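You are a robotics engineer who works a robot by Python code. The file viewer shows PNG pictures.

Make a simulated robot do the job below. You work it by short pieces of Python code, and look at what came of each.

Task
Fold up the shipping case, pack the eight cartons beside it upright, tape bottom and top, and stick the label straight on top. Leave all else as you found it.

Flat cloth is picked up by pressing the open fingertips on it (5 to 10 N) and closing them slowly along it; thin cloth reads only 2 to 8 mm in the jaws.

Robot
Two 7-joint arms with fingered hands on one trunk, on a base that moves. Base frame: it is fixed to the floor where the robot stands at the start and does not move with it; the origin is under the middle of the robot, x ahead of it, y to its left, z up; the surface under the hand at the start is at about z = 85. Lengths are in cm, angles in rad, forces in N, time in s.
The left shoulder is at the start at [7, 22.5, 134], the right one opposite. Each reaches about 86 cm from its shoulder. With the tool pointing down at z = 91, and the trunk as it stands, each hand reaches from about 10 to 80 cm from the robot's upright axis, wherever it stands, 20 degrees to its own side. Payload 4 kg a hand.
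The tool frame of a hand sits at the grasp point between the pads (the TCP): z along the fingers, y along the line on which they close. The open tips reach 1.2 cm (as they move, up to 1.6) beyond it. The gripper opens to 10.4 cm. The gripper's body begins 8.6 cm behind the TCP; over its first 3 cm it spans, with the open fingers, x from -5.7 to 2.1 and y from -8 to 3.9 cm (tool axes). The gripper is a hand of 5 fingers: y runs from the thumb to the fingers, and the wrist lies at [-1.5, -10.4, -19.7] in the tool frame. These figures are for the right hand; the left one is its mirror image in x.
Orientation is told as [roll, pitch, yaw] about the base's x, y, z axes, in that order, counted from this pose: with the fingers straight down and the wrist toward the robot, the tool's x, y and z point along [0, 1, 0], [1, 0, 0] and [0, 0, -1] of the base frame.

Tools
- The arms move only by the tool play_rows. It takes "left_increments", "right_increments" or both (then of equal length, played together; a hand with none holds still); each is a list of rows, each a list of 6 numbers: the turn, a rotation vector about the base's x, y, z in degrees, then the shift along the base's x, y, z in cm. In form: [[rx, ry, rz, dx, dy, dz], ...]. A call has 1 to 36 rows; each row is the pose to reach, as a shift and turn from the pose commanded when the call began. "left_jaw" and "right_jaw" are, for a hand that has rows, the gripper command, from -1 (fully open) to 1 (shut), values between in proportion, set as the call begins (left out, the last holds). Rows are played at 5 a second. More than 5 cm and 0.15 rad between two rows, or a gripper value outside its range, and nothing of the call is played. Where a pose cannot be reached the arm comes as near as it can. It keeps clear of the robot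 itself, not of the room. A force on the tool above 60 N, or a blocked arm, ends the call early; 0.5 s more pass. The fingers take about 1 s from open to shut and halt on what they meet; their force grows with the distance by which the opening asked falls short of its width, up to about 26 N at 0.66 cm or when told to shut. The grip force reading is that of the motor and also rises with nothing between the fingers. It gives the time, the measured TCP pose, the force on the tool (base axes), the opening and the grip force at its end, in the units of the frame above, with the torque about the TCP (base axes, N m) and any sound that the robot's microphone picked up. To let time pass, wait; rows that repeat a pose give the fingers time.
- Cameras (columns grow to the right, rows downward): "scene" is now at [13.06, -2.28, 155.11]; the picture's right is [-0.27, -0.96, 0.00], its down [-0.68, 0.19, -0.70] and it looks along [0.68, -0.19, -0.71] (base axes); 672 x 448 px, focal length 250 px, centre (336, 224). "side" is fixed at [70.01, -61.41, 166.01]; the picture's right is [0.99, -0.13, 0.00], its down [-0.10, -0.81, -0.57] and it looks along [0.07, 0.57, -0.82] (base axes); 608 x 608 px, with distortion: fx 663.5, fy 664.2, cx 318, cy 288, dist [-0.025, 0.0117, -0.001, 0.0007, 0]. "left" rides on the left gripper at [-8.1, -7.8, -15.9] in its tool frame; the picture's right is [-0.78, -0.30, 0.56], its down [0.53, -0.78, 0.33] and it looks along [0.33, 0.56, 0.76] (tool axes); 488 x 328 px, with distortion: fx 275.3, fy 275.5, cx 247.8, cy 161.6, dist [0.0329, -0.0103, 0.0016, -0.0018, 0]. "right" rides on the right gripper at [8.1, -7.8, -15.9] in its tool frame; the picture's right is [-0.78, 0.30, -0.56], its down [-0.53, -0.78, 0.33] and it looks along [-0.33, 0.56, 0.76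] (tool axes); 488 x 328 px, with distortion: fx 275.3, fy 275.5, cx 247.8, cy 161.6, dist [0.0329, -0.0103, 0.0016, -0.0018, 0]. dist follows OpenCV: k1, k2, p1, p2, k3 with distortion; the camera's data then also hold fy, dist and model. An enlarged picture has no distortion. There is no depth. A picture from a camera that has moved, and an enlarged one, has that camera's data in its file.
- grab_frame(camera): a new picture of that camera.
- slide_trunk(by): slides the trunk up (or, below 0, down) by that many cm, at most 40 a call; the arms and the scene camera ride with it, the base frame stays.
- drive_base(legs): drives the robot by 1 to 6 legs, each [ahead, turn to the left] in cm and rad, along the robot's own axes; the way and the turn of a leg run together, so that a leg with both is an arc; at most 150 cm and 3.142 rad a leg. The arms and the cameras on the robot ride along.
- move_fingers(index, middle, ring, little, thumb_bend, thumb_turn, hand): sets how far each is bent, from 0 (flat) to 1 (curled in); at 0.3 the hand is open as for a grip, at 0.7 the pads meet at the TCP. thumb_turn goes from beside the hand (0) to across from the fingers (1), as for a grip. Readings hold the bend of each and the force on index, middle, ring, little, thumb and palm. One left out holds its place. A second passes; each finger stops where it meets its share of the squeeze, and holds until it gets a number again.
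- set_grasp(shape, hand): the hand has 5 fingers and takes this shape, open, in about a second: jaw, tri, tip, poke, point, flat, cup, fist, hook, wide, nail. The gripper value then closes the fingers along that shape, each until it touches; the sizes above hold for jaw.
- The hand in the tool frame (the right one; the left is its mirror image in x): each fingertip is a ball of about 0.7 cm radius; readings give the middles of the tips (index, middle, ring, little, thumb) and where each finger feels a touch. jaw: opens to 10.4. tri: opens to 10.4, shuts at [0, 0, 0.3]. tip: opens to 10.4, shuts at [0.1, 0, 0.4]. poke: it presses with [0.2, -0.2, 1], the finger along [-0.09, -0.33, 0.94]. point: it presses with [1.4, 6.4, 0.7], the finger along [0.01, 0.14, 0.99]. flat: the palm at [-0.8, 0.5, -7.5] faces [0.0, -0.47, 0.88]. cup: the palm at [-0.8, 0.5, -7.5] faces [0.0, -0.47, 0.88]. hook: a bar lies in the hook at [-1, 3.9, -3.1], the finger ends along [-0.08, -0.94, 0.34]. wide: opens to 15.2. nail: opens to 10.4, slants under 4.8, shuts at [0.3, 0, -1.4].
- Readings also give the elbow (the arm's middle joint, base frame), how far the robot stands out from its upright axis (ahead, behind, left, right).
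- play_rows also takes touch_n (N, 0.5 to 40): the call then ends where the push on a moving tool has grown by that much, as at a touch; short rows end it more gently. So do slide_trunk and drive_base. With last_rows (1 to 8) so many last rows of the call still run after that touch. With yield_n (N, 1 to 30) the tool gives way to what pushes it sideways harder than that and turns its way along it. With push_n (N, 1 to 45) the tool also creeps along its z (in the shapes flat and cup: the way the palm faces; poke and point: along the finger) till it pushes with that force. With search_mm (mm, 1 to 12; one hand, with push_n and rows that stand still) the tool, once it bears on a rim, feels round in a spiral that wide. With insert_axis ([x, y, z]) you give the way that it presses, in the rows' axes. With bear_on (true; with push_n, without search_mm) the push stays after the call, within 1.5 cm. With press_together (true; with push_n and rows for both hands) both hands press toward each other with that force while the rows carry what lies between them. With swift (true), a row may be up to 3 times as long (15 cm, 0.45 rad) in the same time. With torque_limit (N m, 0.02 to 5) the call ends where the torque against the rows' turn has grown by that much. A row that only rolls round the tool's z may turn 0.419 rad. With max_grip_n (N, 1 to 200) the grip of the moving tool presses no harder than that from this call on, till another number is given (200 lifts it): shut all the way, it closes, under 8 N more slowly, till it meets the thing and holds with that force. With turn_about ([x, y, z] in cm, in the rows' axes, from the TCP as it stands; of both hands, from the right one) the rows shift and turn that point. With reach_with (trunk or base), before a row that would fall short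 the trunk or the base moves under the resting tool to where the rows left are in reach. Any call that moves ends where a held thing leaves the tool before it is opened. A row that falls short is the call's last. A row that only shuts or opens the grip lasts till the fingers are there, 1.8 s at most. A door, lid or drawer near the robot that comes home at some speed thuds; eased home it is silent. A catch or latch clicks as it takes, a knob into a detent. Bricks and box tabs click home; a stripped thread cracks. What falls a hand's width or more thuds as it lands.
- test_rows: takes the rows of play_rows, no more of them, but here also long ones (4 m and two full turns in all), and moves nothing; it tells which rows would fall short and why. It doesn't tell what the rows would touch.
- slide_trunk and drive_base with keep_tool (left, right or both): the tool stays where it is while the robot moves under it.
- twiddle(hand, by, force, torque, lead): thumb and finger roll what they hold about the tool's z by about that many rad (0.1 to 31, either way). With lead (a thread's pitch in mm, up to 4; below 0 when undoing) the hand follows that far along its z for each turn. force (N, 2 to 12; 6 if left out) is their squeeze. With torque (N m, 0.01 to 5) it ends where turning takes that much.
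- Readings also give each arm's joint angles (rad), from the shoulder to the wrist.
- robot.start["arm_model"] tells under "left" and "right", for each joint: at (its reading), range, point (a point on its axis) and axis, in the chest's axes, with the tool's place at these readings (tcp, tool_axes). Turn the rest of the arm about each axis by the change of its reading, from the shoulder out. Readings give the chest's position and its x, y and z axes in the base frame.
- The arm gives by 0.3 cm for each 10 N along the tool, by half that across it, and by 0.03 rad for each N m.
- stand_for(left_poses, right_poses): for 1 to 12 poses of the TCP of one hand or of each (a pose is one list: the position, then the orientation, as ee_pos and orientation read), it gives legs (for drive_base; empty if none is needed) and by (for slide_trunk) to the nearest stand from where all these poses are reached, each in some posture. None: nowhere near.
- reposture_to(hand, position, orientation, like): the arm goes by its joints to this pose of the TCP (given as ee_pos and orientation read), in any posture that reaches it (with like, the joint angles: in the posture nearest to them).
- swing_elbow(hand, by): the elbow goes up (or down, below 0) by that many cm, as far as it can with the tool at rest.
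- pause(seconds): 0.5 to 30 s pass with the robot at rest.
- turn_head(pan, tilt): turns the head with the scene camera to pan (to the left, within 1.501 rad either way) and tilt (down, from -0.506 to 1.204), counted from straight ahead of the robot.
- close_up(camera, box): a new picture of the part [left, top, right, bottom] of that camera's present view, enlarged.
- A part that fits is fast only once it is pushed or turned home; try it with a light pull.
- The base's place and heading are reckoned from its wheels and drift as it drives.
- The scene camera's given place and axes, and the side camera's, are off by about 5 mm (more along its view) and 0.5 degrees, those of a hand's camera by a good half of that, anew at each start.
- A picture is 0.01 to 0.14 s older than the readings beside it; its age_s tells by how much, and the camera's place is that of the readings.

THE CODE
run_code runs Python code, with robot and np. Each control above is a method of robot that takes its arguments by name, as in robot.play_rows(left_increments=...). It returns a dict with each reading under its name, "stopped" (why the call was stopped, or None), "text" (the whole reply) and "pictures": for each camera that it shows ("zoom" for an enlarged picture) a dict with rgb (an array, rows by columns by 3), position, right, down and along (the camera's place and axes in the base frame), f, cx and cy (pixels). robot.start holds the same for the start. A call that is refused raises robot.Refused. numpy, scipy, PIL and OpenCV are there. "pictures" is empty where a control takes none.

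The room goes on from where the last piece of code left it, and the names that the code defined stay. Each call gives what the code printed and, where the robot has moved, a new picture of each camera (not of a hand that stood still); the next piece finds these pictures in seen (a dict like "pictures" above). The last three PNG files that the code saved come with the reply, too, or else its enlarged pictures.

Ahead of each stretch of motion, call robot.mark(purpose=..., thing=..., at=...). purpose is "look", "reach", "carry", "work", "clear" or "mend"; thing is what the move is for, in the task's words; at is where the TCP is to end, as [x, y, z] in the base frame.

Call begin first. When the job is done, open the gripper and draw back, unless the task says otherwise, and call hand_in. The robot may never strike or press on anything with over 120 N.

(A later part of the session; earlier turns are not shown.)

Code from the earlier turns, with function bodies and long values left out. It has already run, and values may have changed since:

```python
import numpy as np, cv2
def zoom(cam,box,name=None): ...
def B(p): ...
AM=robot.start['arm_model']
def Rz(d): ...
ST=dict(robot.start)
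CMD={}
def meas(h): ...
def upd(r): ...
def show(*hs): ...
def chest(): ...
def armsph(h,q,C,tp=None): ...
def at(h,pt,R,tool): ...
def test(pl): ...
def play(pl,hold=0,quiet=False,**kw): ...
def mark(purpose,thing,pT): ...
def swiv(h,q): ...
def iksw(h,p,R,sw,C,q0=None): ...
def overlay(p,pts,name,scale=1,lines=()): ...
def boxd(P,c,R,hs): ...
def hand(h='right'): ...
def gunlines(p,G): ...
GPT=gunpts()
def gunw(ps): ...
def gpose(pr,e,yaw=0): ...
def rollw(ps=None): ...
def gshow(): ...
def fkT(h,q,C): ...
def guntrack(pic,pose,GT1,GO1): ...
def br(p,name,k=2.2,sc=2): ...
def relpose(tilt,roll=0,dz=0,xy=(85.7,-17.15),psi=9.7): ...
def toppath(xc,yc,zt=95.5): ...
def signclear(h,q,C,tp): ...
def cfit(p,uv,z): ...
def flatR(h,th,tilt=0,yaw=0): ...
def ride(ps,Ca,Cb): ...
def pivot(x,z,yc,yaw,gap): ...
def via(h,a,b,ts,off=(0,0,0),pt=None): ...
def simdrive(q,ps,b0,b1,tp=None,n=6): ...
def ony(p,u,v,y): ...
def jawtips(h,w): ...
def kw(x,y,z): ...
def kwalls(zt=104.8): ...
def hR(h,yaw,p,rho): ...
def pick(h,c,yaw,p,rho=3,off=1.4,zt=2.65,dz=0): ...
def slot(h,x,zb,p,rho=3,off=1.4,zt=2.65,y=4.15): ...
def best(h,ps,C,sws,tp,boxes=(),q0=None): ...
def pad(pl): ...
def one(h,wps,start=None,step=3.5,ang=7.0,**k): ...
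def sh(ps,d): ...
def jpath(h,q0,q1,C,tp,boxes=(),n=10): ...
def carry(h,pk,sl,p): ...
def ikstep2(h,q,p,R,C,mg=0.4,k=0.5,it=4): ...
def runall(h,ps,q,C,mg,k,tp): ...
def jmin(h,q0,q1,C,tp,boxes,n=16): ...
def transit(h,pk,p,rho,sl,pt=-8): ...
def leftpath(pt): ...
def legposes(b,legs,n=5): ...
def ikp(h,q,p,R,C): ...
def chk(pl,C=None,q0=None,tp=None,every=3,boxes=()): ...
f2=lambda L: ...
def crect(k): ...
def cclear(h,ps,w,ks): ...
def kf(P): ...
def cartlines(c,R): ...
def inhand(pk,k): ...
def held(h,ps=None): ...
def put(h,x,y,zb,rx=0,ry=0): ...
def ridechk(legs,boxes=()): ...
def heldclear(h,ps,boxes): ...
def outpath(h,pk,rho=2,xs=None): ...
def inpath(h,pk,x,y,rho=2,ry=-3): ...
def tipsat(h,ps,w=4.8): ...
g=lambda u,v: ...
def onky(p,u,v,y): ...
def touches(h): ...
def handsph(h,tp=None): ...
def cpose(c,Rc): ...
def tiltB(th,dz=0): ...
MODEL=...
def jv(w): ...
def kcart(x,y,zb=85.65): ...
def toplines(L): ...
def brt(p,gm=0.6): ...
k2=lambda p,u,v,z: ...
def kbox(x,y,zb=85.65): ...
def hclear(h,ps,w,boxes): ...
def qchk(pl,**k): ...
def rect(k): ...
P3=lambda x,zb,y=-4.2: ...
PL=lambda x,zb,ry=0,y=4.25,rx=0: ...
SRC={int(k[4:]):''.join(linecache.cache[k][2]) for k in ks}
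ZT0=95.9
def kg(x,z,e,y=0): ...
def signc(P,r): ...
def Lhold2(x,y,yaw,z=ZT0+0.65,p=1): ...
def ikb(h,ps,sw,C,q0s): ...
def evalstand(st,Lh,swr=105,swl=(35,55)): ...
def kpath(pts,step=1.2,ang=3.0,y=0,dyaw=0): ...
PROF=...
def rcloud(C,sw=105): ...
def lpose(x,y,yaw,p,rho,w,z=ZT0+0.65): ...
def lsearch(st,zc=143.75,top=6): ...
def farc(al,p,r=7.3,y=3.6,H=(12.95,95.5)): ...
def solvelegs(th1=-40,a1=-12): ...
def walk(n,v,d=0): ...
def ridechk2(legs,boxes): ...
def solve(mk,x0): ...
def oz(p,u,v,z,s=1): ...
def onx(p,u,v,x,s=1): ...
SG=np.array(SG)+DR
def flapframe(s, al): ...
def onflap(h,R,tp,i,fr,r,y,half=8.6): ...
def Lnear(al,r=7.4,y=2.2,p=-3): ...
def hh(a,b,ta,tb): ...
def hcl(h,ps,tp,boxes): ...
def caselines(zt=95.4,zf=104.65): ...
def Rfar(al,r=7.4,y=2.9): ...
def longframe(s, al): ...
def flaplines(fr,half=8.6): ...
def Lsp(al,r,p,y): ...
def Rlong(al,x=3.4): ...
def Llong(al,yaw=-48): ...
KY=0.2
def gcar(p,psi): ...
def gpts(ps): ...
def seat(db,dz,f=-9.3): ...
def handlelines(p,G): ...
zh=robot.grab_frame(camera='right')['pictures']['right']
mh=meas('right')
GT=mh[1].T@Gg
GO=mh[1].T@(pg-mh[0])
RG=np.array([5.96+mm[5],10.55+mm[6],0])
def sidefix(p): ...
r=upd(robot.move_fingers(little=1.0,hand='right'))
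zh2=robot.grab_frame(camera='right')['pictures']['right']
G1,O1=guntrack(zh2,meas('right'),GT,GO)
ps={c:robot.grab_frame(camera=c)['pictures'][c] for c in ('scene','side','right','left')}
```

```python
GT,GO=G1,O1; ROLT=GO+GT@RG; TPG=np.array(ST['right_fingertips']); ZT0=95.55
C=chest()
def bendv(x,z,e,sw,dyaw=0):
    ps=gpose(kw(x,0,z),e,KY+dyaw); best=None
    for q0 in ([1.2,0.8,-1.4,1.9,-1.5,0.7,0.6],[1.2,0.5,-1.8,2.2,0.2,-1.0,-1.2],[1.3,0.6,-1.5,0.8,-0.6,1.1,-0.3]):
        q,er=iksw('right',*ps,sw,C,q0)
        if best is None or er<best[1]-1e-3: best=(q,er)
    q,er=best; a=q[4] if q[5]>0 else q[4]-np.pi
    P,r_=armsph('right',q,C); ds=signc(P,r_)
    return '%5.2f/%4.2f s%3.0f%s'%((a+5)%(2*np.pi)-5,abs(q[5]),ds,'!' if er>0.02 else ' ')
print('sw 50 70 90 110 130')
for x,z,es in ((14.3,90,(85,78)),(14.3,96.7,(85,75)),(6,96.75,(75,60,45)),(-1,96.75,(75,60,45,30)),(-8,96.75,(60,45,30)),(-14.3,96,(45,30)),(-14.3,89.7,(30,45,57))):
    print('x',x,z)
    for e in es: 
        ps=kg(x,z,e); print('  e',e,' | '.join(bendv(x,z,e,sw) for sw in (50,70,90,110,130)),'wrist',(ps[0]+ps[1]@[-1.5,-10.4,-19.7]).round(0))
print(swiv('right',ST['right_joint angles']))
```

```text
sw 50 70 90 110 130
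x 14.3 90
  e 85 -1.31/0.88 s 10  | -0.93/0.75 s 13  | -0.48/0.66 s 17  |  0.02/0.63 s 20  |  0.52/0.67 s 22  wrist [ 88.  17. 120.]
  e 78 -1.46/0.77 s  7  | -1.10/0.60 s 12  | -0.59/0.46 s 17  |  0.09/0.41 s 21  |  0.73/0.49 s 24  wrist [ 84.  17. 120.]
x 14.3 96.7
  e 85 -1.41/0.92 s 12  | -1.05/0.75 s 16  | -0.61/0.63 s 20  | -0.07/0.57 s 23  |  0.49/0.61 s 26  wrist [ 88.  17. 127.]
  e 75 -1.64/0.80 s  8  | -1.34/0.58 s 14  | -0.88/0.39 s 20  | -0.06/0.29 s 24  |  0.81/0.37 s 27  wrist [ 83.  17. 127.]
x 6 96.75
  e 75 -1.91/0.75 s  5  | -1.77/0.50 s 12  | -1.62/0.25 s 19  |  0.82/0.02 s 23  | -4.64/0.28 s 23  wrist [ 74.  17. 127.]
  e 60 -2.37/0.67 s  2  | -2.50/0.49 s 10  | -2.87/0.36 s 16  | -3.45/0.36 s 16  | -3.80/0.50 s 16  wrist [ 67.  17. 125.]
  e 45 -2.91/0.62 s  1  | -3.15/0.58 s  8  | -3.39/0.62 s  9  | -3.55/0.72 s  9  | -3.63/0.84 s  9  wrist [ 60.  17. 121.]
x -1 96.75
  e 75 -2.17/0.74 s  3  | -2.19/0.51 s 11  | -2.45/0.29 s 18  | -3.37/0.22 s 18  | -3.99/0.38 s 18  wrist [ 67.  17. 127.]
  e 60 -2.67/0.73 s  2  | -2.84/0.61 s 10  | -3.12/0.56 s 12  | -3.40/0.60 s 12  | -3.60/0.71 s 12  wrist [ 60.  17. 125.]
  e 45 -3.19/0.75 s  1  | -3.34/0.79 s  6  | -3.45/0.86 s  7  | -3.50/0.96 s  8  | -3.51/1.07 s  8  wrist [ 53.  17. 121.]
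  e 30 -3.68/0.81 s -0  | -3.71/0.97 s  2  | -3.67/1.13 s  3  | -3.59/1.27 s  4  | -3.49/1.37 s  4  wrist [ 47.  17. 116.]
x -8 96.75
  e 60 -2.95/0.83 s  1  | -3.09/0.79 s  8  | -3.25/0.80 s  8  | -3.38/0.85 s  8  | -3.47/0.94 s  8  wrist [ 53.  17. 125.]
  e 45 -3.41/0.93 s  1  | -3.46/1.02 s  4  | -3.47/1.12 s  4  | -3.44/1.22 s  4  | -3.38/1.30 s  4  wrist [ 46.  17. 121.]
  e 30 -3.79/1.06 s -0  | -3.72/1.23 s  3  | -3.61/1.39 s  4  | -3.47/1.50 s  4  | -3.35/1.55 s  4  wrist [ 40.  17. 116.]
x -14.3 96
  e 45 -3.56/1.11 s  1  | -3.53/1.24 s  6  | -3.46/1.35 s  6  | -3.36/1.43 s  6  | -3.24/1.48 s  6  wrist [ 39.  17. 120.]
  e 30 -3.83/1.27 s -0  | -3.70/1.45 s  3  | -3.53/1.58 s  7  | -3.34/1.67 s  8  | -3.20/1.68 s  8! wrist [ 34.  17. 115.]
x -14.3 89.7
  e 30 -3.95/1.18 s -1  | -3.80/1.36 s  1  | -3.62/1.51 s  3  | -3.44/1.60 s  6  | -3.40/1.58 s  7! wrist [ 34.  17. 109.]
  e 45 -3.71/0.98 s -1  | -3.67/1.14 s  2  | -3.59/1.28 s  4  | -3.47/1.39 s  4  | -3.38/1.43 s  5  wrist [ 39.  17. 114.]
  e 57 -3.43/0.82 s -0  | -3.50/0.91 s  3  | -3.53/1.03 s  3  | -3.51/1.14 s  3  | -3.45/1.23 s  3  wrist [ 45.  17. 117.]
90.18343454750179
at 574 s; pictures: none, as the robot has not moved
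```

```python
qn=np.array(ST['right_joint angles'])
CB=(kw(0,0,90.3),(13.1,9.2,5.3),KY)
def gdist(ps,Lp=None,tpL=None,q=None):
    P=gunw(ps); dc=boxd(P,np.array(CB[0]),Rz(KY),np.array(CB[1])).min()
    Lp=Lp or meas('left'); A,ra=handsph('left',tpL); A=A@Lp[1].T+Lp[0]
    dl=(np.linalg.norm(P[:,None]-A[None],axis=2)-ra[None]).min()
    hs,hr=handsph('right',TPG); H=hs@ps[1].T+ps[0]
    dh=(np.linalg.norm(H[:,None]-A[None],axis=2)-ra[None]-hr[:,None]).min()
    dch=(boxd(H,np.array(CB[0]),Rz(KY),np.array(CB[1]))-hr).min()
    return 'gun-case %.1f hand-case %.1f gun-L %.1f hand-L %.1f xmax %.1f/%.1f ymax %.1f zmin %.1f'%(dc,dch,dl,dh,P[:,0].max(),(H[:,0]+hr).max(),P[:,1].max(),P[:,2].min())
for tgt in ((16.5,100,82),):
    qt,er=iksw('right',*kg(*tgt),108,C,[1.3,0.6,-1.5,0.8,-0.2,0.6,-0.3]); print(er,qt.round(2))
    for t in np.linspace(0,1,11):
        ps=fkT('right',qn+(qt-qn)*t,C); p,G=rollw(ps); print(round(t,1),'tcp',ps[0].round(0),'roller',p.round(0),'f',G[:,1].round(2),'u',G[:,2].round(2),gdist(ps))
print(gdist(kg(14.3,90,83)),gdist(kg(14.3,96.7,83)))
```

```text
1.1238909018333508e-08 [ 1.5   0.64 -1.91  1.02 -0.18  0.56 -0.28]
0.0 tcp [ 80.  16. 100.] roller [ 89.  35. 103.] f [ 0.2   0.97 -0.11] u [-0.08  0.13  0.99] gun-case 5.1 hand-case 7.2 gun-L 4.1 hand-L 10.3 xmax 90.6/87.1 ymax 36.3 zmin 100.7
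0.1 tcp [ 83.  19. 101.] roller [ 88.  39. 107.] f [ 0.    1.   -0.06] u [-0.31  0.05  0.95] gun-case 5.8 hand-case 6.7 gun-L 4.2 hand-L 11.4 xmax 89.3/90.2 ymax 39.9 zmin 101.4
0.2 tcp [ 87.  21. 103.] roller [ 85.  41. 109.] f [-0.2   0.98 -0.07] u [-0.52 -0.04  0.86] gun-case 6.1 hand-case 6.6 gun-L 4.5 hand-L 12.9 xmax 89.7/93.0 ymax 42.5 zmin 101.7
0.3 tcp [ 89.  24. 105.] roller [ 82.  43. 110.] f [-0.39  0.91 -0.15] u [-0.68 -0.17  0.72] gun-case 6.1 hand-case 7.4 gun-L 4.5 hand-L 15.1 xmax 92.7/94.8 ymax 44.2 zmin 101.7
0.4 tcp [ 91.  26. 107.] roller [ 79.  43. 109.] f [-0.53  0.8  -0.29] u [-0.78 -0.31  0.54] gun-case 6.0 hand-case 9.9 gun-L 5.1 hand-L 14.7 xmax 94.7/95.4 ymax 44.7 zmin 101.6
0.5 tcp [ 92.  28. 110.] roller [ 77.  42. 107.] f [-0.59  0.65 -0.47] u [-0.8  -0.47  0.36] gun-case 6.1 hand-case 13.4 gun-L 6.1 hand-L 15.1 xmax 95.5/94.9 ymax 44.3 zmin 101.7
0.6 tcp [ 93.  31. 112.] roller [ 76.  41. 105.] f [-0.58  0.49 -0.65] u [-0.75 -0.63  0.19] gun-case 6.3 hand-case 17.0 gun-L 6.7 hand-L 16.4 xmax 95.7/94.9 ymax 42.9 zmin 101.9
0.7 tcp [ 93.  33. 115.] roller [ 77.  38. 103.] f [-0.48  0.33 -0.81] u [-0.63 -0.78  0.05] gun-case 5.9 hand-case 18.7 gun-L 6.3 hand-L 18.0 xmax 95.0/96.4 ymax 40.9 zmin 101.5
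0.8 tcp [ 93.  34. 117.] roller [ 80.  36. 101.] f [-0.31  0.19 -0.93] u [-0.45 -0.89 -0.03] gun-case 4.0 hand-case 19.5 gun-L 6.5 hand-L 18.6 xmax 93.9/97.1 ymax 38.5 zmin 99.6
0.9 tcp [ 92.  36. 119.] roller [ 84.  33. 100.] f [-0.09  0.07 -0.99] u [-0.23 -0.97 -0.05] gun-case 3.0 hand-case 21.0 gun-L 9.4 hand-L 18.6 xmax 96.1/96.9 ymax 36.0 zmin 98.6
1.0 tcp [ 91.  36. 120.] roller [ 88.  31. 100.] f [ 0.14  0.   -0.99] u [ 0. -1. -0.] gun-case 4.5 hand-case 21.1 gun-L 14.3 hand-L 18.6 xmax 98.1/96.1 ymax 33.9 zmin 98.9
gun-case 0.1 hand-case 11.0 gun-L 12.6 hand-L 11.6 xmax 96.1/94.3 ymax 33.9 zmin 88.9 gun-case 0.6 hand-case 17.7 gun-L 12.5 hand-L 15.3 xmax 96.1/94.3 ymax 33.9 zmin 95.6
at 574 s; pictures: none, as the robot has not moved
```

```python
qt,er=iksw('right',*kg(16.0,99.5,82),112,C,[1.3,0.6,-1.5,0.8,-0.2,0.6,-0.3])
def jl(t,dz=0,dx=0):
    p,R=fkT('right',qn+(qt-qn)*t,C); p0,R0_=fkT('right',qn,C); return (p+(CMD['right'][0]-p0)*(1-t)+[dx,0,dz],R)
W=[jl(t,dz) for t,dz in ((0.15,0.3),(0.3,0.5),(0.45,0.5),(0.6,0.6),(0.72,1.0),(0.84,1.8),(0.93,1.6))]+[kg(16.0,98,82),kg(16.0,93,82.5),kg(15.8,90.1,83)]
plA=one('right',W,step=3.4,ang=8.0); print(len(plA))
for m in ([.5,.5],[.6,1],[.4,0]):
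    MODEL[:]=m; q=chk({'right':plA},tp={'right':TPG},every=0); print(m,q['right'].round(2),swiv('right',q['right']))
MODEL[:]=[.5,.5]
for i,ps in enumerate(plA):
    if i%2==0 or i==len(plA)-1: print(i,kf(rollw(ps)[0]).round(1),gdist(ps))
test({'right':plA})
```

```text
28
n 28 {'r sign': (15.3, 0, 9), 'r err': (-0.0, 27, 0), 'arms': (10.5, 0, 0)}
[0.5, 0.5] [ 1.28  0.52 -1.85  0.79 -0.04  0.63 -0.52] 107.8009015425304
n 28 {'r sign': (15.3, 0, 9), 'r err': (-0.0, 27, 0), 'arms': (10.5, 0, 0)}
[0.6, 1] [ 1.28  0.52 -1.85  0.79 -0.04  0.63 -0.52] 107.72076811780683
n 28 {'r sign': (15.3, 0, 9), 'r err': (-0.0, 27, 0), 'arms': (10.5, 0, 0)}
[0.4, 0] [ 1.28  0.52 -1.85  0.79 -0.04  0.63 -0.52] 107.8009015425304
0 [ 17.    4.8 104.4] gun-case 5.6 hand-case 7.4 gun-L 3.9 hand-L 10.4 xmax 90.1/87.7 ymax 37.3 zmin 101.2
2 [ 14.9   7.9 107. ] gun-case 6.1 hand-case 6.9 gun-L 3.8 hand-L 11.3 xmax 88.5/90.1 ymax 40.3 zmin 101.7
4 [ 12.3  10.1 108.6] gun-case 6.2 hand-case 6.8 gun-L 4.0 hand-L 12.4 xmax 89.0/92.3 ymax 42.4 zmin 101.8
6 [  9.5  11.3 109.3] gun-case 6.2 hand-case 7.3 gun-L 3.8 hand-L 14.0 xmax 91.6/93.7 ymax 43.8 zmin 101.8
8 [  6.9  11.7 109. ] gun-case 5.9 hand-case 8.5 gun-L 3.8 hand-L 14.7 xmax 93.4/94.4 ymax 44.4 zmin 101.5
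10 [  4.9  11.3 107.9] gun-case 5.8 hand-case 10.8 gun-L 4.3 hand-L 14.6 xmax 94.5/94.4 ymax 44.3 zmin 101.4
12 [  3.8  10.3 106.4] gun-case 5.7 hand-case 13.5 gun-L 5.3 hand-L 15.1 xmax 94.9/93.8 ymax 43.6 zmin 101.3
14 [  3.5   8.9 104.6] gun-case 5.9 hand-case 16.4 gun-L 5.6 hand-L 16.2 xmax 95.0/94.1 ymax 42.3 zmin 101.5
16 [  4.3   7.1 103. ] gun-case 6.0 hand-case 19.1 gun-L 5.3 hand-L 17.7 xmax 94.5/95.4 ymax 40.7 zmin 101.6
18 [  6.1   5.2 101.9] gun-case 5.1 hand-case 20.0 gun-L 5.4 hand-L 18.5 xmax 93.5/96.2 ymax 38.9 zmin 100.7
20 [  8.7   3.3 101.4] gun-case 4.6 hand-case 21.3 gun-L 6.4 hand-L 18.9 xmax 94.1/96.5 ymax 37.1 zmin 100.2
22 [ 12.    1.5 100.9] gun-case 4.1 hand-case 22.1 gun-L 9.5 hand-L 19.0 xmax 95.9/96.3 ymax 35.4 zmin 99.7
24 [15.8  0.1 98.2] gun-case 2.6 hand-case 19.2 gun-L 13.7 hand-L 17.2 xmax 97.5/95.6 ymax 34.0 zmin 97.0
26 [15.9  0.  91.7] gun-case 1.7 hand-case 12.8 gun-L 14.3 hand-L 13.8 xmax 97.6/95.8 ymax 33.9 zmin 90.6
27 [15.8  0.  90.1] gun-case 1.6 hand-case 11.2 gun-L 14.1 hand-L 12.9 xmax 97.6/95.8 ymax 33.9 zmin 89.0
TEST: right hand would fall short: row 24 (row 24: the arm is stretched; short by 0.2 cm and 2.793 rad; another posture of the arm reaches the last pose; with reach_with the robot looks for a place from which the rows are in reach)
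at 574 s; pictures: scene, side
```

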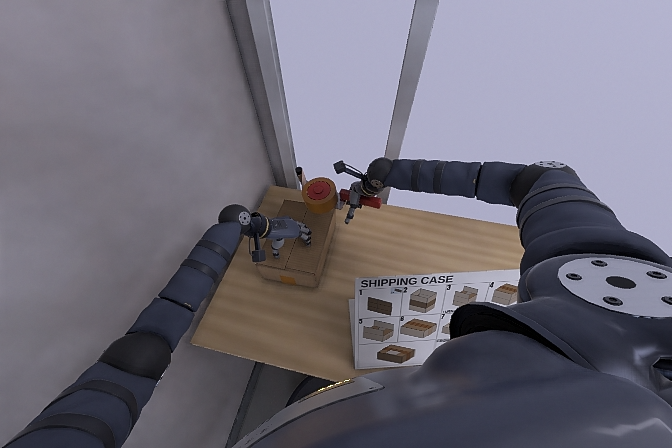

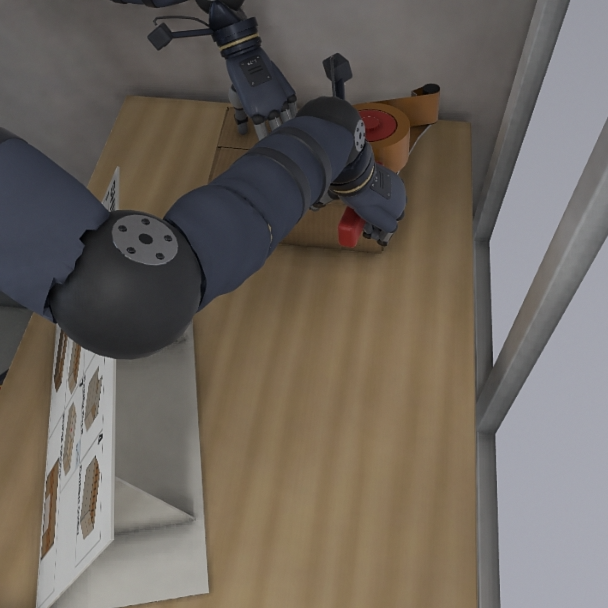

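```python
test({'right':plA[:21]})
mark('carry','tape gun',plA[-1][0])
r=play({'right':plA[:21]}); gshow(); hand(); show('left')
print(np.array(ST['right_joint angles']).round(2),swiv('right',ST['right_joint angles']))
zh=robot.grab_frame(camera='right')['pictures']['right']
G1,O1=guntrack(zh,meas('right'),GT,GO)
p_,R_=meas('right'); overlay(brt(zh),[],'a.png',2.0,gunlines(p_+R_@O1,R_@G1))
z3=sidefix(zoom('side',[190,20,460,290],'c.png'))
overlay(z3,[],'c.png',1.5,gunlines(p_+R_@O1,R_@G1)+caselines(95.55,95.55)[:2]+[[kw(-13,0,95.55),kw(13,0,95.55)]])
z2=zoom('scene',[235,150,385,300],'b.png')
overlay(z2,[],'b.png',1.5,gunlines(p_+R_@O1,R_@G1)+caselines(95.55,95.55)[:2]+[[kw(-13,0,95.55),kw(13,0,95.55)]])
```

```text
TEST: every row is in reach
["right joints allow a turn about the tool's z of: [2.269, -3.316]", 'stops so far: 2']
right p [ 91.97  34.97 118.54] rpy [-69.  10. 136.] F [ 0.7  0.1 -4.2] Tq [ 0.17 -0.17 -0.02] w 4.78 ff [15.4, 14.2, 10.5, 16.0, 47.4, 9.0] elb [ 72.  -9. 141.] q [ 1.49  0.68 -1.95  1.16  0.13  0.3  -0.06]
roller [ 80.15  34.4  101.23] e 103.8 u [-0.37 -0.93 -0.02] cmd [ 80.4   34.37 101.38]
tips [[0.67, -0.03, -3.45], [-0.93, -0.51, -4.1], [-2.56, -0.77, -4.54], [-4.03, -0.33, -5.44], [0.4, -5.01, 0.24]]
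bend [0.86, 0.9, 0.9, 0.9, 0.34, 1.0] ff [15.4, 14.2, 10.5, 16.0, 47.4, 9.0] grip 56.3
['right_touch: [[0.77, -0.17, -3.87], [-0.83, -0.67, -4.45], [-2.01, -1.55, -4.69], [-3.43, -0.88, -5.6], [0.42, -2.36, -7.18]]']
left p [64.96 30.55 96.61] rpy [  0.  -1. -50.] F [-2.4  1.4  9.8] Tq [-0.01 -0.   -0.01] w 8.05 ff [0.0, 5.4, 0.0, 0.0, 4.2, 0.1] elb [ 28.  41. 119.] q [ 0.68  0.08 -0.89  1.1   1.08 -1.1  -0.95]
[ 1.49  0.68 -1.95  1.16  0.13  0.3  -0.06] 109.251859780942
n 178 rms 1.39 rot(b,f,u) deg [-0.33  0.4  -0.84] shift [-0.04  0.05 -0.01] roller moved (b,f,u) [ 0.27  0.01 -0.16]
at 579 s; pictures: scene, right, side, a.png, c.png, b.png
```

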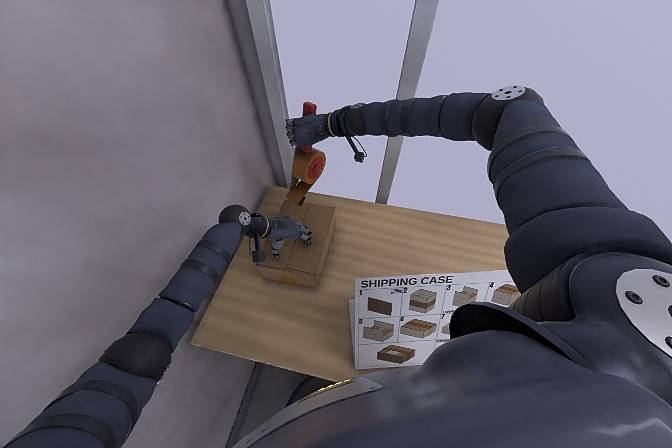

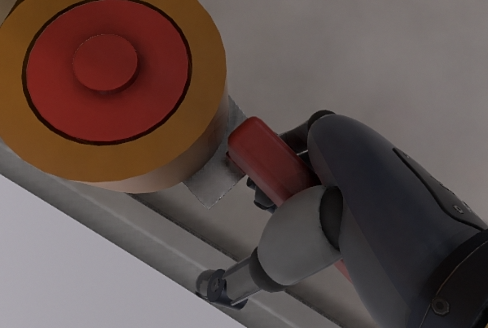

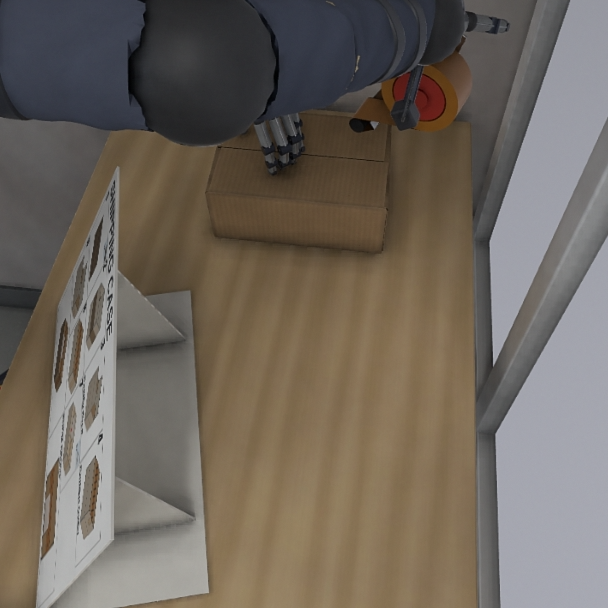

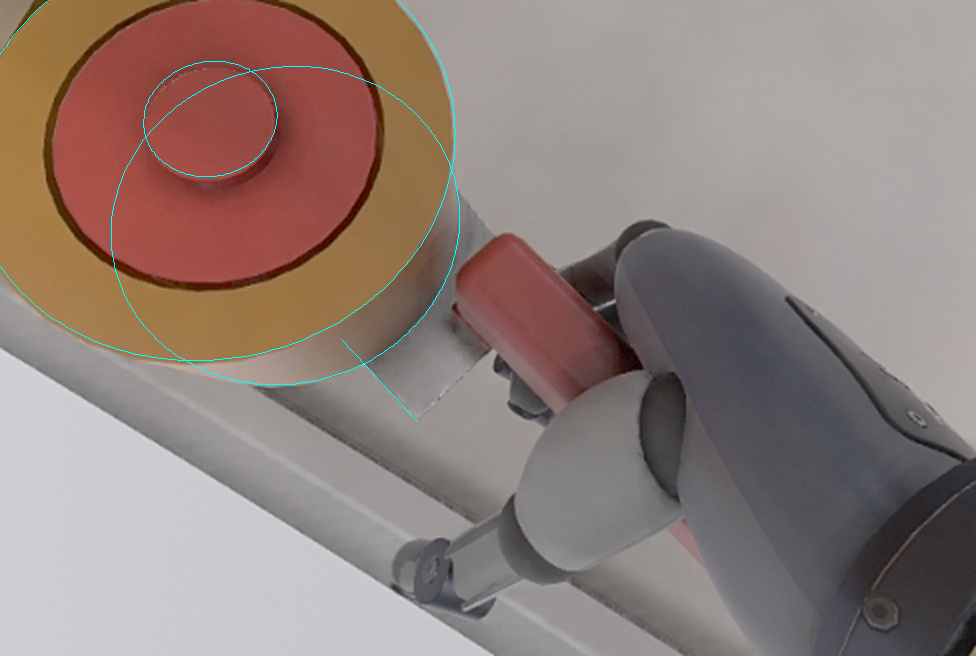

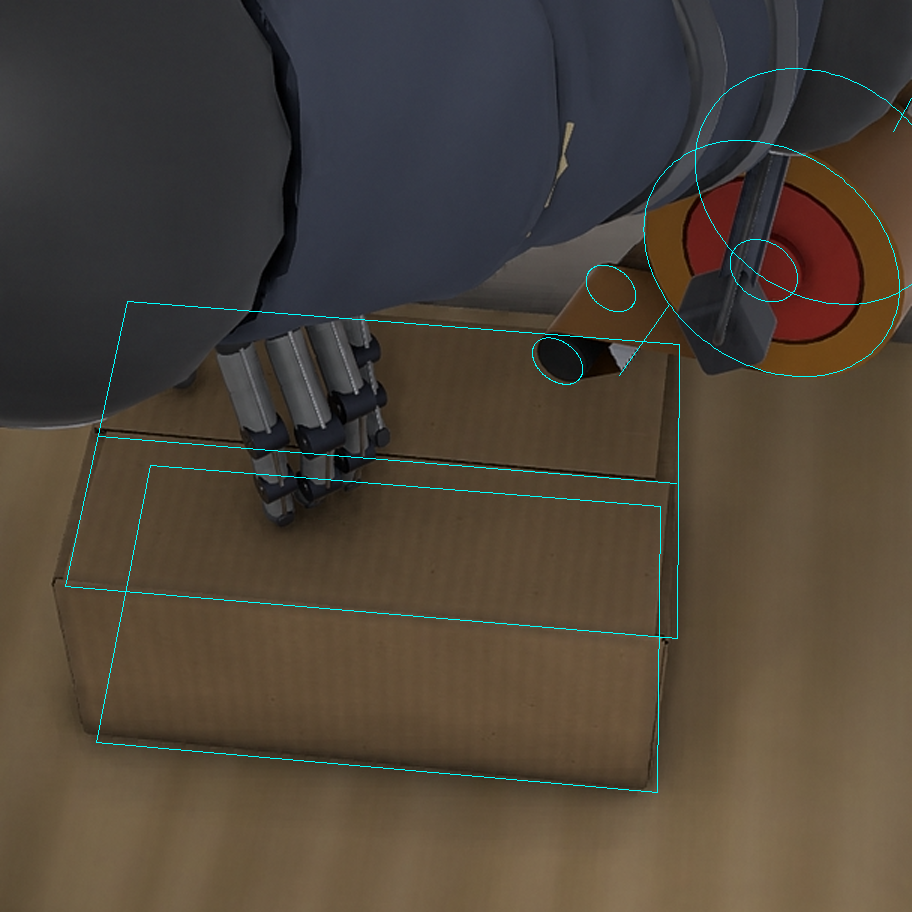

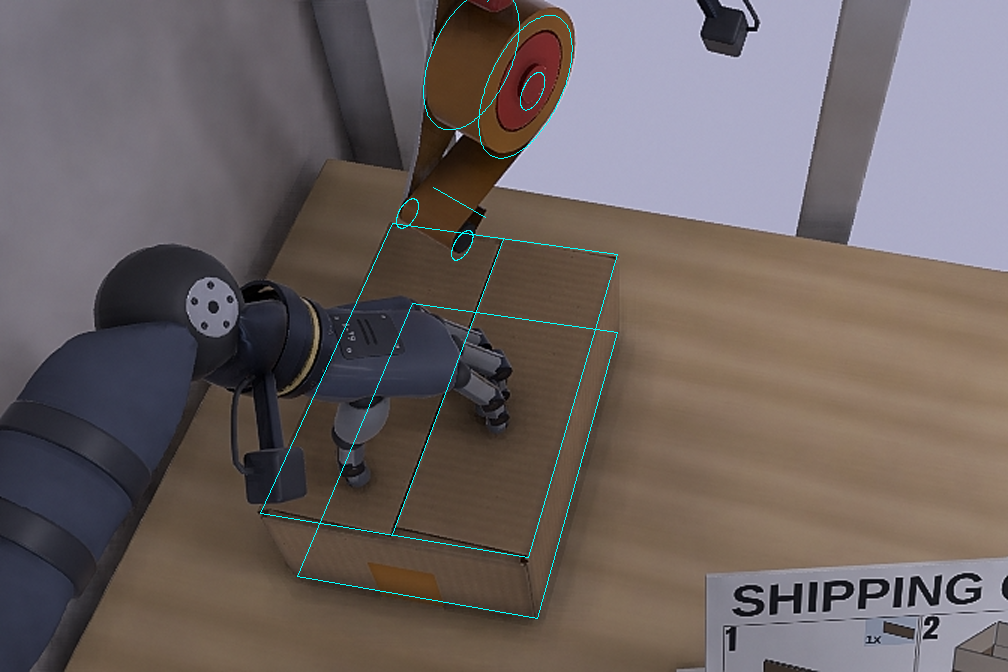

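```python
GT,GO=G1,O1; ROLT=GO+GT@RG
KC=np.array([71.35,31.1])
W=[(at('right',kw(12.6,1.5,100.7),plA[22][1],ROLT)),kg(15.8,98.2,82),kg(15.9,93,82.5),kg(15.3,90.3,83.5)]
pl=one('right',W,step=3.0,ang=7.0); pl+=kpath([(15.3,90.3,83.5),(14.5,90.05,84),(13.2,90.05,84)],step=0.45)
print(len(pl)); 
for i,ps in enumerate(pl): print(i,kf(rollw(ps)[0]).round(1),gdist(ps))
test({'right':pl})
mark('work','tape on the top seam',pl[-1][0])
r=play({'right':pl},hold=3); gshow(); print(kf(rollw()[0]).round(2)); show('left'); print([l for l in r['text'].split('\n') if 'mean' in l or 'sound' in l])
zh=robot.grab_frame(camera='right')['pictures']['right']
G1,O1=guntrack(zh,meas('right'),GT,GO)
p_,R_=meas('right')
z3=sidefix(zoom('side',[300,60,480,240],'c.png'))
overlay(brt(z3),[],'c.png',1.5,gunlines(p_+R_@O1,R_@G1)+[[kw(-13,0,95.55),kw(13,0,95.55)]])
z2=zoom('scene',[255,130,365,250],'b.png')
overlay(z2,[],'b.png',1.5,gunlines(p_+R_@O1,R_@G1)+[[kw(-13,0,95.55),kw(13,0,95.55)]])
```

```text
14
0 [  9.7   2.9 101.4] gun-case 4.6 hand-case 21.8 gun-L 6.9 hand-L 19.1 xmax 94.5/96.6 ymax 36.7 zmin 100.2
1 [ 11.1   2.2 101.1] gun-case 4.4 hand-case 22.2 gun-L 8.3 hand-L 19.2 xmax 95.5/96.7 ymax 36.0 zmin 100.0
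2 [ 12.7   1.5 100.7] gun-case 3.9 hand-case 21.9 gun-L 9.8 hand-L 19.1 xmax 96.3/96.6 ymax 35.4 zmin 99.5
3 [13.8  0.9 99.9] gun-case 3.1 hand-case 21.1 gun-L 11.0 hand-L 18.3 xmax 96.5/96.0 ymax 34.8 zmin 98.7
4 [14.9  0.3 98.8] gun-case 2.5 hand-case 20.0 gun-L 12.3 hand-L 17.2 xmax 96.7/95.2 ymax 34.3 zmin 97.7
5 [15.8  0.  97.4] gun-case 1.9 hand-case 18.5 gun-L 13.5 hand-L 16.4 xmax 97.0/95.0 ymax 34.0 zmin 96.3
6 [15.9  0.  94.4] gun-case 1.4 hand-case 15.5 gun-L 14.0 hand-L 14.9 xmax 97.2/95.2 ymax 34.0 zmin 93.3
7 [15.6  0.  91.6] gun-case 1.1 hand-case 12.7 gun-L 13.7 hand-L 13.3 xmax 97.1/95.2 ymax 34.0 zmin 90.5
8 [15.3  0.  90.3] gun-case 0.8 hand-case 11.4 gun-L 13.4 hand-L 12.5 xmax 96.8/95.0 ymax 34.0 zmin 89.2
9 [14.9  0.  90.2] gun-case 0.3 hand-case 11.3 gun-L 13.0 hand-L 12.1 xmax 96.4/94.7 ymax 34.0 zmin 89.0
10 [14.5  0.  90.1] gun-case -0.1 hand-case 11.2 gun-L 12.6 hand-L 11.8 xmax 96.1/94.4 ymax 34.0 zmin 88.9
11 [14.1 -0.  90.1] gun-case -0.5 hand-case 11.2 gun-L 12.2 hand-L 11.4 xmax 95.7/94.0 ymax 34.0 zmin 88.9
12 [13.6 -0.  90.1] gun-case -0.9 hand-case 11.2 gun-L 11.8 hand-L 11.1 xmax 95.2/93.6 ymax 34.0 zmin 88.9
13 [13.2  0.  90.1] gun-case -1.3 hand-case 11.2 gun-L 11.3 hand-L 10.8 xmax 94.8/93.1 ymax 34.0 zmin 88.9
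TEST: every row is in reach
["right joints allow a turn about the tool's z of: [4.538, -0.698]", 'heard: rip', 'stops so far: 2']
right p [ 88.66  36.29 110.15] rpy [-78.  32. 155.] F [ 4.8  0.4 -3. ] Tq [ 0.23 -0.81  0.29] w 4.95 ff [14.2, 13.9, 11.1, 16.4, 52.0, 19.0] elb [ 70.  -6. 135.] q [ 1.27  0.58 -1.83  0.94 -0.08  0.53 -0.52]
roller [85.51 30.95 90.03] e 82.5 u [ 0.01 -1.    0.  ] cmd [84.55 31.15 90.05]
[14.16 -0.2  90.03]
left p [64.94 30.58 96.56] rpy [  0.  -1. -50.] F [-2.5  0.5 10.8] Tq [ 0.03 -0.04  0.  ] w 8.05 ff [0.1, 5.9, 0.0, 0.0, 4.2, 0.0] elb [ 28.  41. 119.] q [ 0.68  0.08 -0.89  1.1   1.08 -1.1  -0.95]
['left_mean force: [-2.1, 1.21, 10.04]', 'right_mean force: [4.35, -1.05, -3.78]']
n 179 rms 1.50 rot(b,f,u) deg [-0.03 -0.06  0.02] shift [ 0.08  0.08 -0.01] roller moved (b,f,u) [ 0.07  0.08 -0.01]
at 582 s; pictures: scene, right, side, c.png, b.png
```

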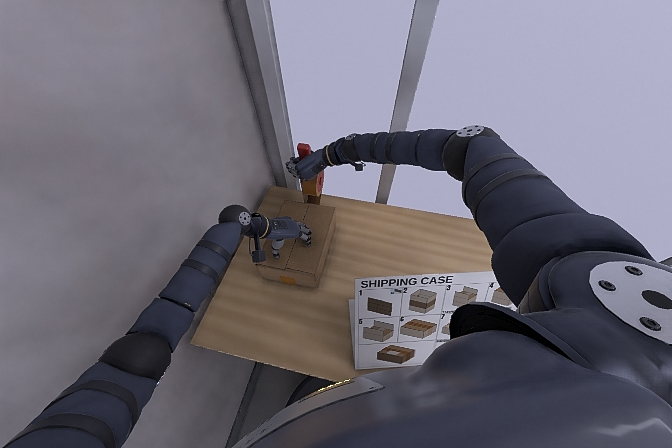

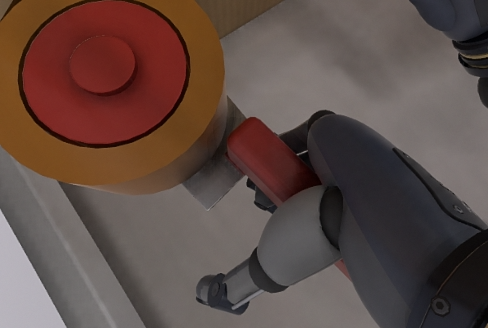

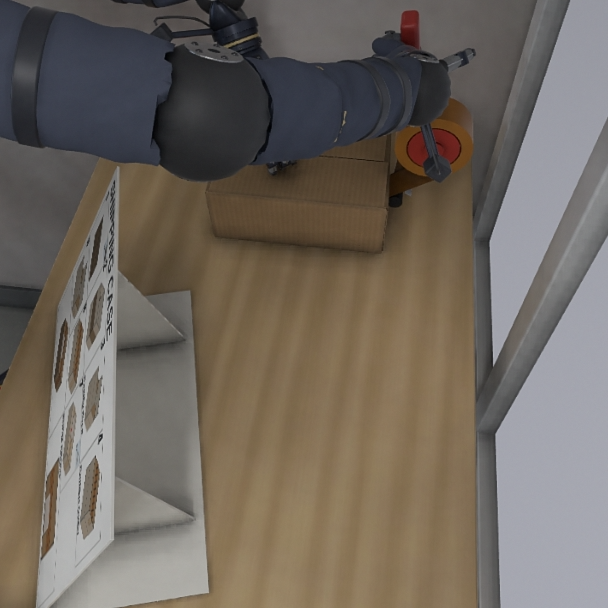

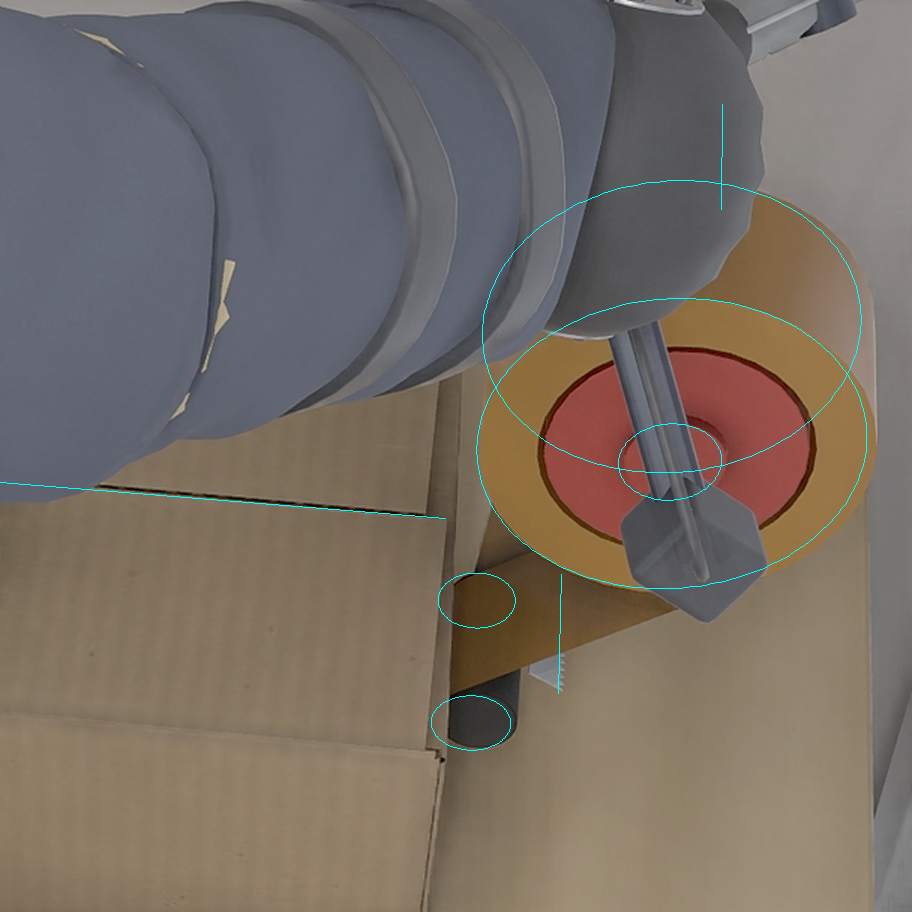

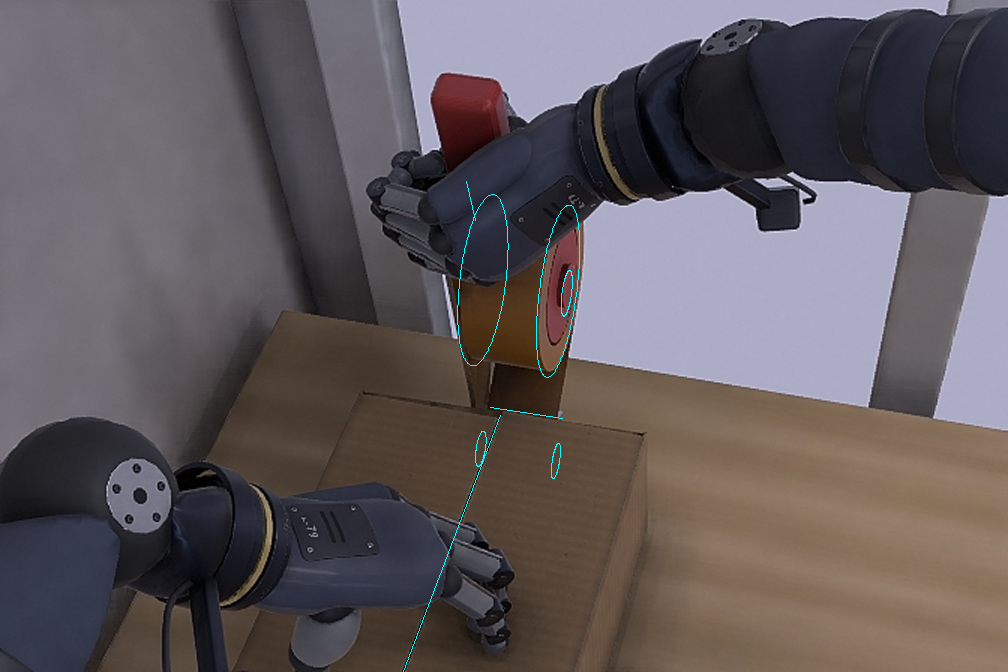

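```python
GT,GO=G1,O1; ROLT=GO+GT@RG
C=chest(); print(swiv('right',ST['right_joint angles']))
YO=0.15
up=[(13.2,90.05,84),(12.95,90.2,84),(12.95,94.0,84.5),(13.2,95.25,83),(13.1,96.05,81),(12.65,96.55,79),(11.65,96.68,77),(6.3,96.65,72)]
def simrun(pts,q0=None,step=1.0,ang=3,pr=4):
    ps=kpath(pts,step=step,ang=ang,y=YO); q=np.array(ST['right_joint angles'] if q0 is None else q0); out=[]
    for i,p in enumerate(ps):
        q,e1,e2=ikp('right',q,*p,C); P,r_=armsph('right',q,C,TPG); out.append(np.r_[q,max(e1,e2*20),signc(P,r_),swiv('right',q)])
        if pr and (i%pr==0 or i==len(ps)-1): print(i,kf(rollw(p)[0]).round(1),q.round(2),'err %.1f sign %.1f sw %.0f'%tuple(out[-1][7:]))
    return ps,np.array(out)
rest=[(6.3,96.65,72),(1.5,96.6,62),(-2.5,96.6,52),(-7.5,96.55,40),(-12.6,96.5,32),(-13.3,95.5,31),(-13.1,89.9,31),(-13.1,89.9,57)]
ps,Q=simrun(up+rest[1:],step=1.3,ang=4,pr=2)
t=kpath(up+rest[1:],step=1.8,ang=5.5,y=YO); print(len(t)); test({'right':t})
```

```text
105.81148456684583
0 [13.   0.1 91.2] [ 1.3   0.59 -1.84  0.98 -0.07  0.52 -0.47] err 0.0 sign 20.6 sw 106
2 [13.   0.1 93.7] [ 1.37  0.62 -1.88  1.04 -0.08  0.51 -0.41] err 0.0 sign 22.1 sw 107
4 [12.9  0.1 96.2] [ 1.44  0.68 -1.92  1.21 -0.12  0.38 -0.4 ] err 0.0 sign 23.6 sw 108
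6 [10.5  0.1 96.7] [ 1.47  0.72 -1.95  1.43 -0.16  0.18 -0.42] err 0.0 sign 24.2 sw 108
8 [ 8.   0.2 96.7] [ 1.49  0.74 -1.98  1.57 -0.18  0.04 -0.43] err 0.0 sign 23.1 sw 108
10 [ 5.4  0.1 96.6] [ 1.5   0.74 -2.01  1.71 -0.2  -0.13 -0.45] err 0.0 sign 20.0 sw 108
12 [ 2.9  0.2 96.6] [ 1.49  0.71 -2.06  1.85 -0.23 -0.35 -0.5 ] err 0.0 sign 15.9 sw 108
14 [ 0.3  0.2 96.6] [ 1.46  0.65 -2.08  1.97 -0.25 -0.58 -0.58] err 0.0 sign 12.1 sw 107
16 [-2.3  0.1 96.6] [ 1.38  0.57 -2.08  2.05 -0.28 -0.81 -0.69] err 0.0 sign 9.4 sw 103
18 [-4.8  0.2 96.6] [ 1.29  0.47 -2.08  2.08 -0.33 -1.02 -0.81] err 0.0 sign 5.9 sw 98
20 [-7.4  0.2 96.6] [ 1.18  0.36 -2.08  2.07 -0.39 -1.2  -0.92] err 0.0 sign 4.0 sw 91
22 [-9.9  0.2 96.5] [ 1.08  0.27 -2.08  2.05 -0.44 -1.32 -1.01] err 0.0 sign 4.7 sw 84
24 [-12.5   0.1  96.5] [ 0.98  0.19 -2.09  2.   -0.5  -1.42 -1.1 ] err 0.0 sign 5.1 sw 77
26 [-13.3   0.2  94.3] [ 0.9   0.17 -2.09  1.92 -0.57 -1.4  -1.11] err 0.0 sign 3.2 sw 73
28 [-13.2   0.1  91.7] [ 0.84  0.18 -2.08  1.84 -0.63 -1.34 -1.09] err 0.0 sign 1.8 sw 70
30 [-13.1   0.2  89.9] [ 0.82  0.2  -2.07  1.82 -0.64 -1.29 -1.05] err 0.0 sign 1.3 sw 70
32 [-13.1   0.1  89.9] [ 0.88  0.29 -2.02  1.91 -0.56 -1.2  -0.99] err 0.0 sign 2.3 sw 74
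34 [-13.1   0.2  89.9] [ 0.94  0.37 -1.96  1.98 -0.47 -1.08 -0.91] err 0.0 sign 3.3 sw 78
36 [-13.1   0.1  89.9] [ 1.    0.46 -1.92  2.01 -0.38 -0.94 -0.84] err 0.0 sign 3.6 sw 82
27
TEST: right hand would fall short: row 11, 12, 13, 14, 15, 16, 17, 18, 19, 20, 21, 22, 23, 24, 25, 26, 27 (row 11: the arm would meet the other arm; short by 2.2 cm and 0.052 rad; another posture of the arm reaches the last pose; with reach_with the robot looks for a place from which the rows are in reach)
at 582 s; pictures: scene, side
```

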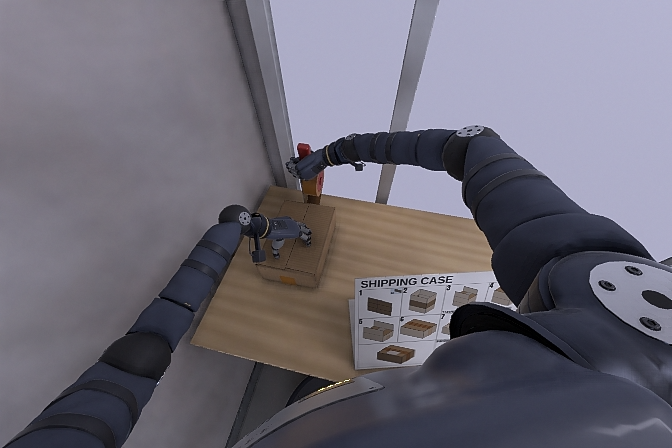

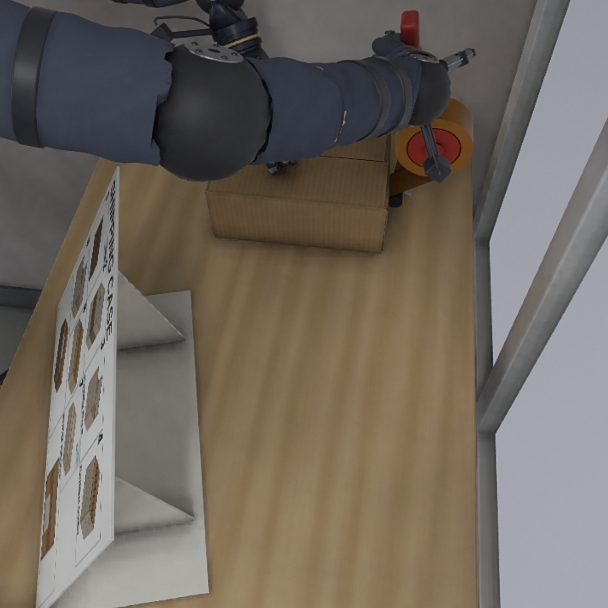

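```python
print(gdist(kg(9,96.65,75)),'\n',gdist(kg(6.3,96.65,72)))
ps=kpath(up[:-1]+[(9.0,96.66,75)],step=0.7,ang=2.5,y=YO); print(len(ps)); test({'right':ps})
mark('work','tape on the top seam',ps[-1][0])
r=play({'right':ps},hold=3); gshow(); print(kf(rollw()[0]).round(2)); show('left'); print([l for l in r['text'].split('\n') if 'mean' in l or 'sound' in l])
zh=robot.grab_frame(camera='right')['pictures']['right']
G1,O1=guntrack(zh,meas('right'),GT,GO)
p_,R_=meas('right')
z3=sidefix(zoom('side',[300,80,450,230],'c.png')); br(z3,'c.png',1.6,1.5)
z2=zoom('scene',[265,150,355,250],'b.png')
overlay(z2,[],'b.png',1.5,gunlines(p_+R_@O1,R_@G1)[3:5]+[[kw(-13,0,95.55),kw(13,0,95.55)]])
```

```text
gun-case -0.1 hand-case 17.4 gun-L 6.9 hand-L 9.0 xmax 88.8/85.5 ymax 33.9 zmin 95.5 
 gun-case -0.1 hand-case 17.2 gun-L 4.2 hand-L 6.4 xmax 85.5/81.6 ymax 33.9 zmin 95.5
16
TEST: every row is in reach
["right joints allow a turn about the tool's z of: [3.665, -0.524]", 'heard: snap, rip, rip', 'stops so far: 2']
right p [ 81.04  36.51 117.15] rpy [-82.  37. 152.] F [-0.1 -0.2 -4.3] Tq [0.24 0.09 0.03] w 4.75 ff [16.8, 12.6, 9.1, 15.1, 42.5, 9.2] elb [ 71. -11. 140.] q [ 1.48  0.74 -1.96  1.51 -0.2   0.11 -0.39]
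roller [80.31 31.22 96.75] e 75.2 u [ 0. -1.  0.] cmd [80.35 31.28 96.66]
[ 8.96  0.09 96.75]
left p [64.91 30.59 96.56] rpy [  0.  -1. -50.] F [-1.6  1.4  9.5] Tq [0.05 0.   0.07] w 8.06 ff [0.0, 4.9, 0.0, 0.0, 4.4, 0.0] elb [ 28.  41. 119.] q [ 0.68  0.08 -0.89  1.1   1.08 -1.1  -0.95]
['left_mean force: [-1.72, 0.82, 9.31]', 'right_mean force: [0.1, -0.01, -4.27]']
n 172 rms 1.28 rot(b,f,u) deg [ 0.55  1.89 -1.63] shift [ 0.18 -0.05 -0.01] roller moved (b,f,u) [ 0.79 -0.15  0.09]
at 586 s; pictures: scene, right, side, c.png, b.png
```

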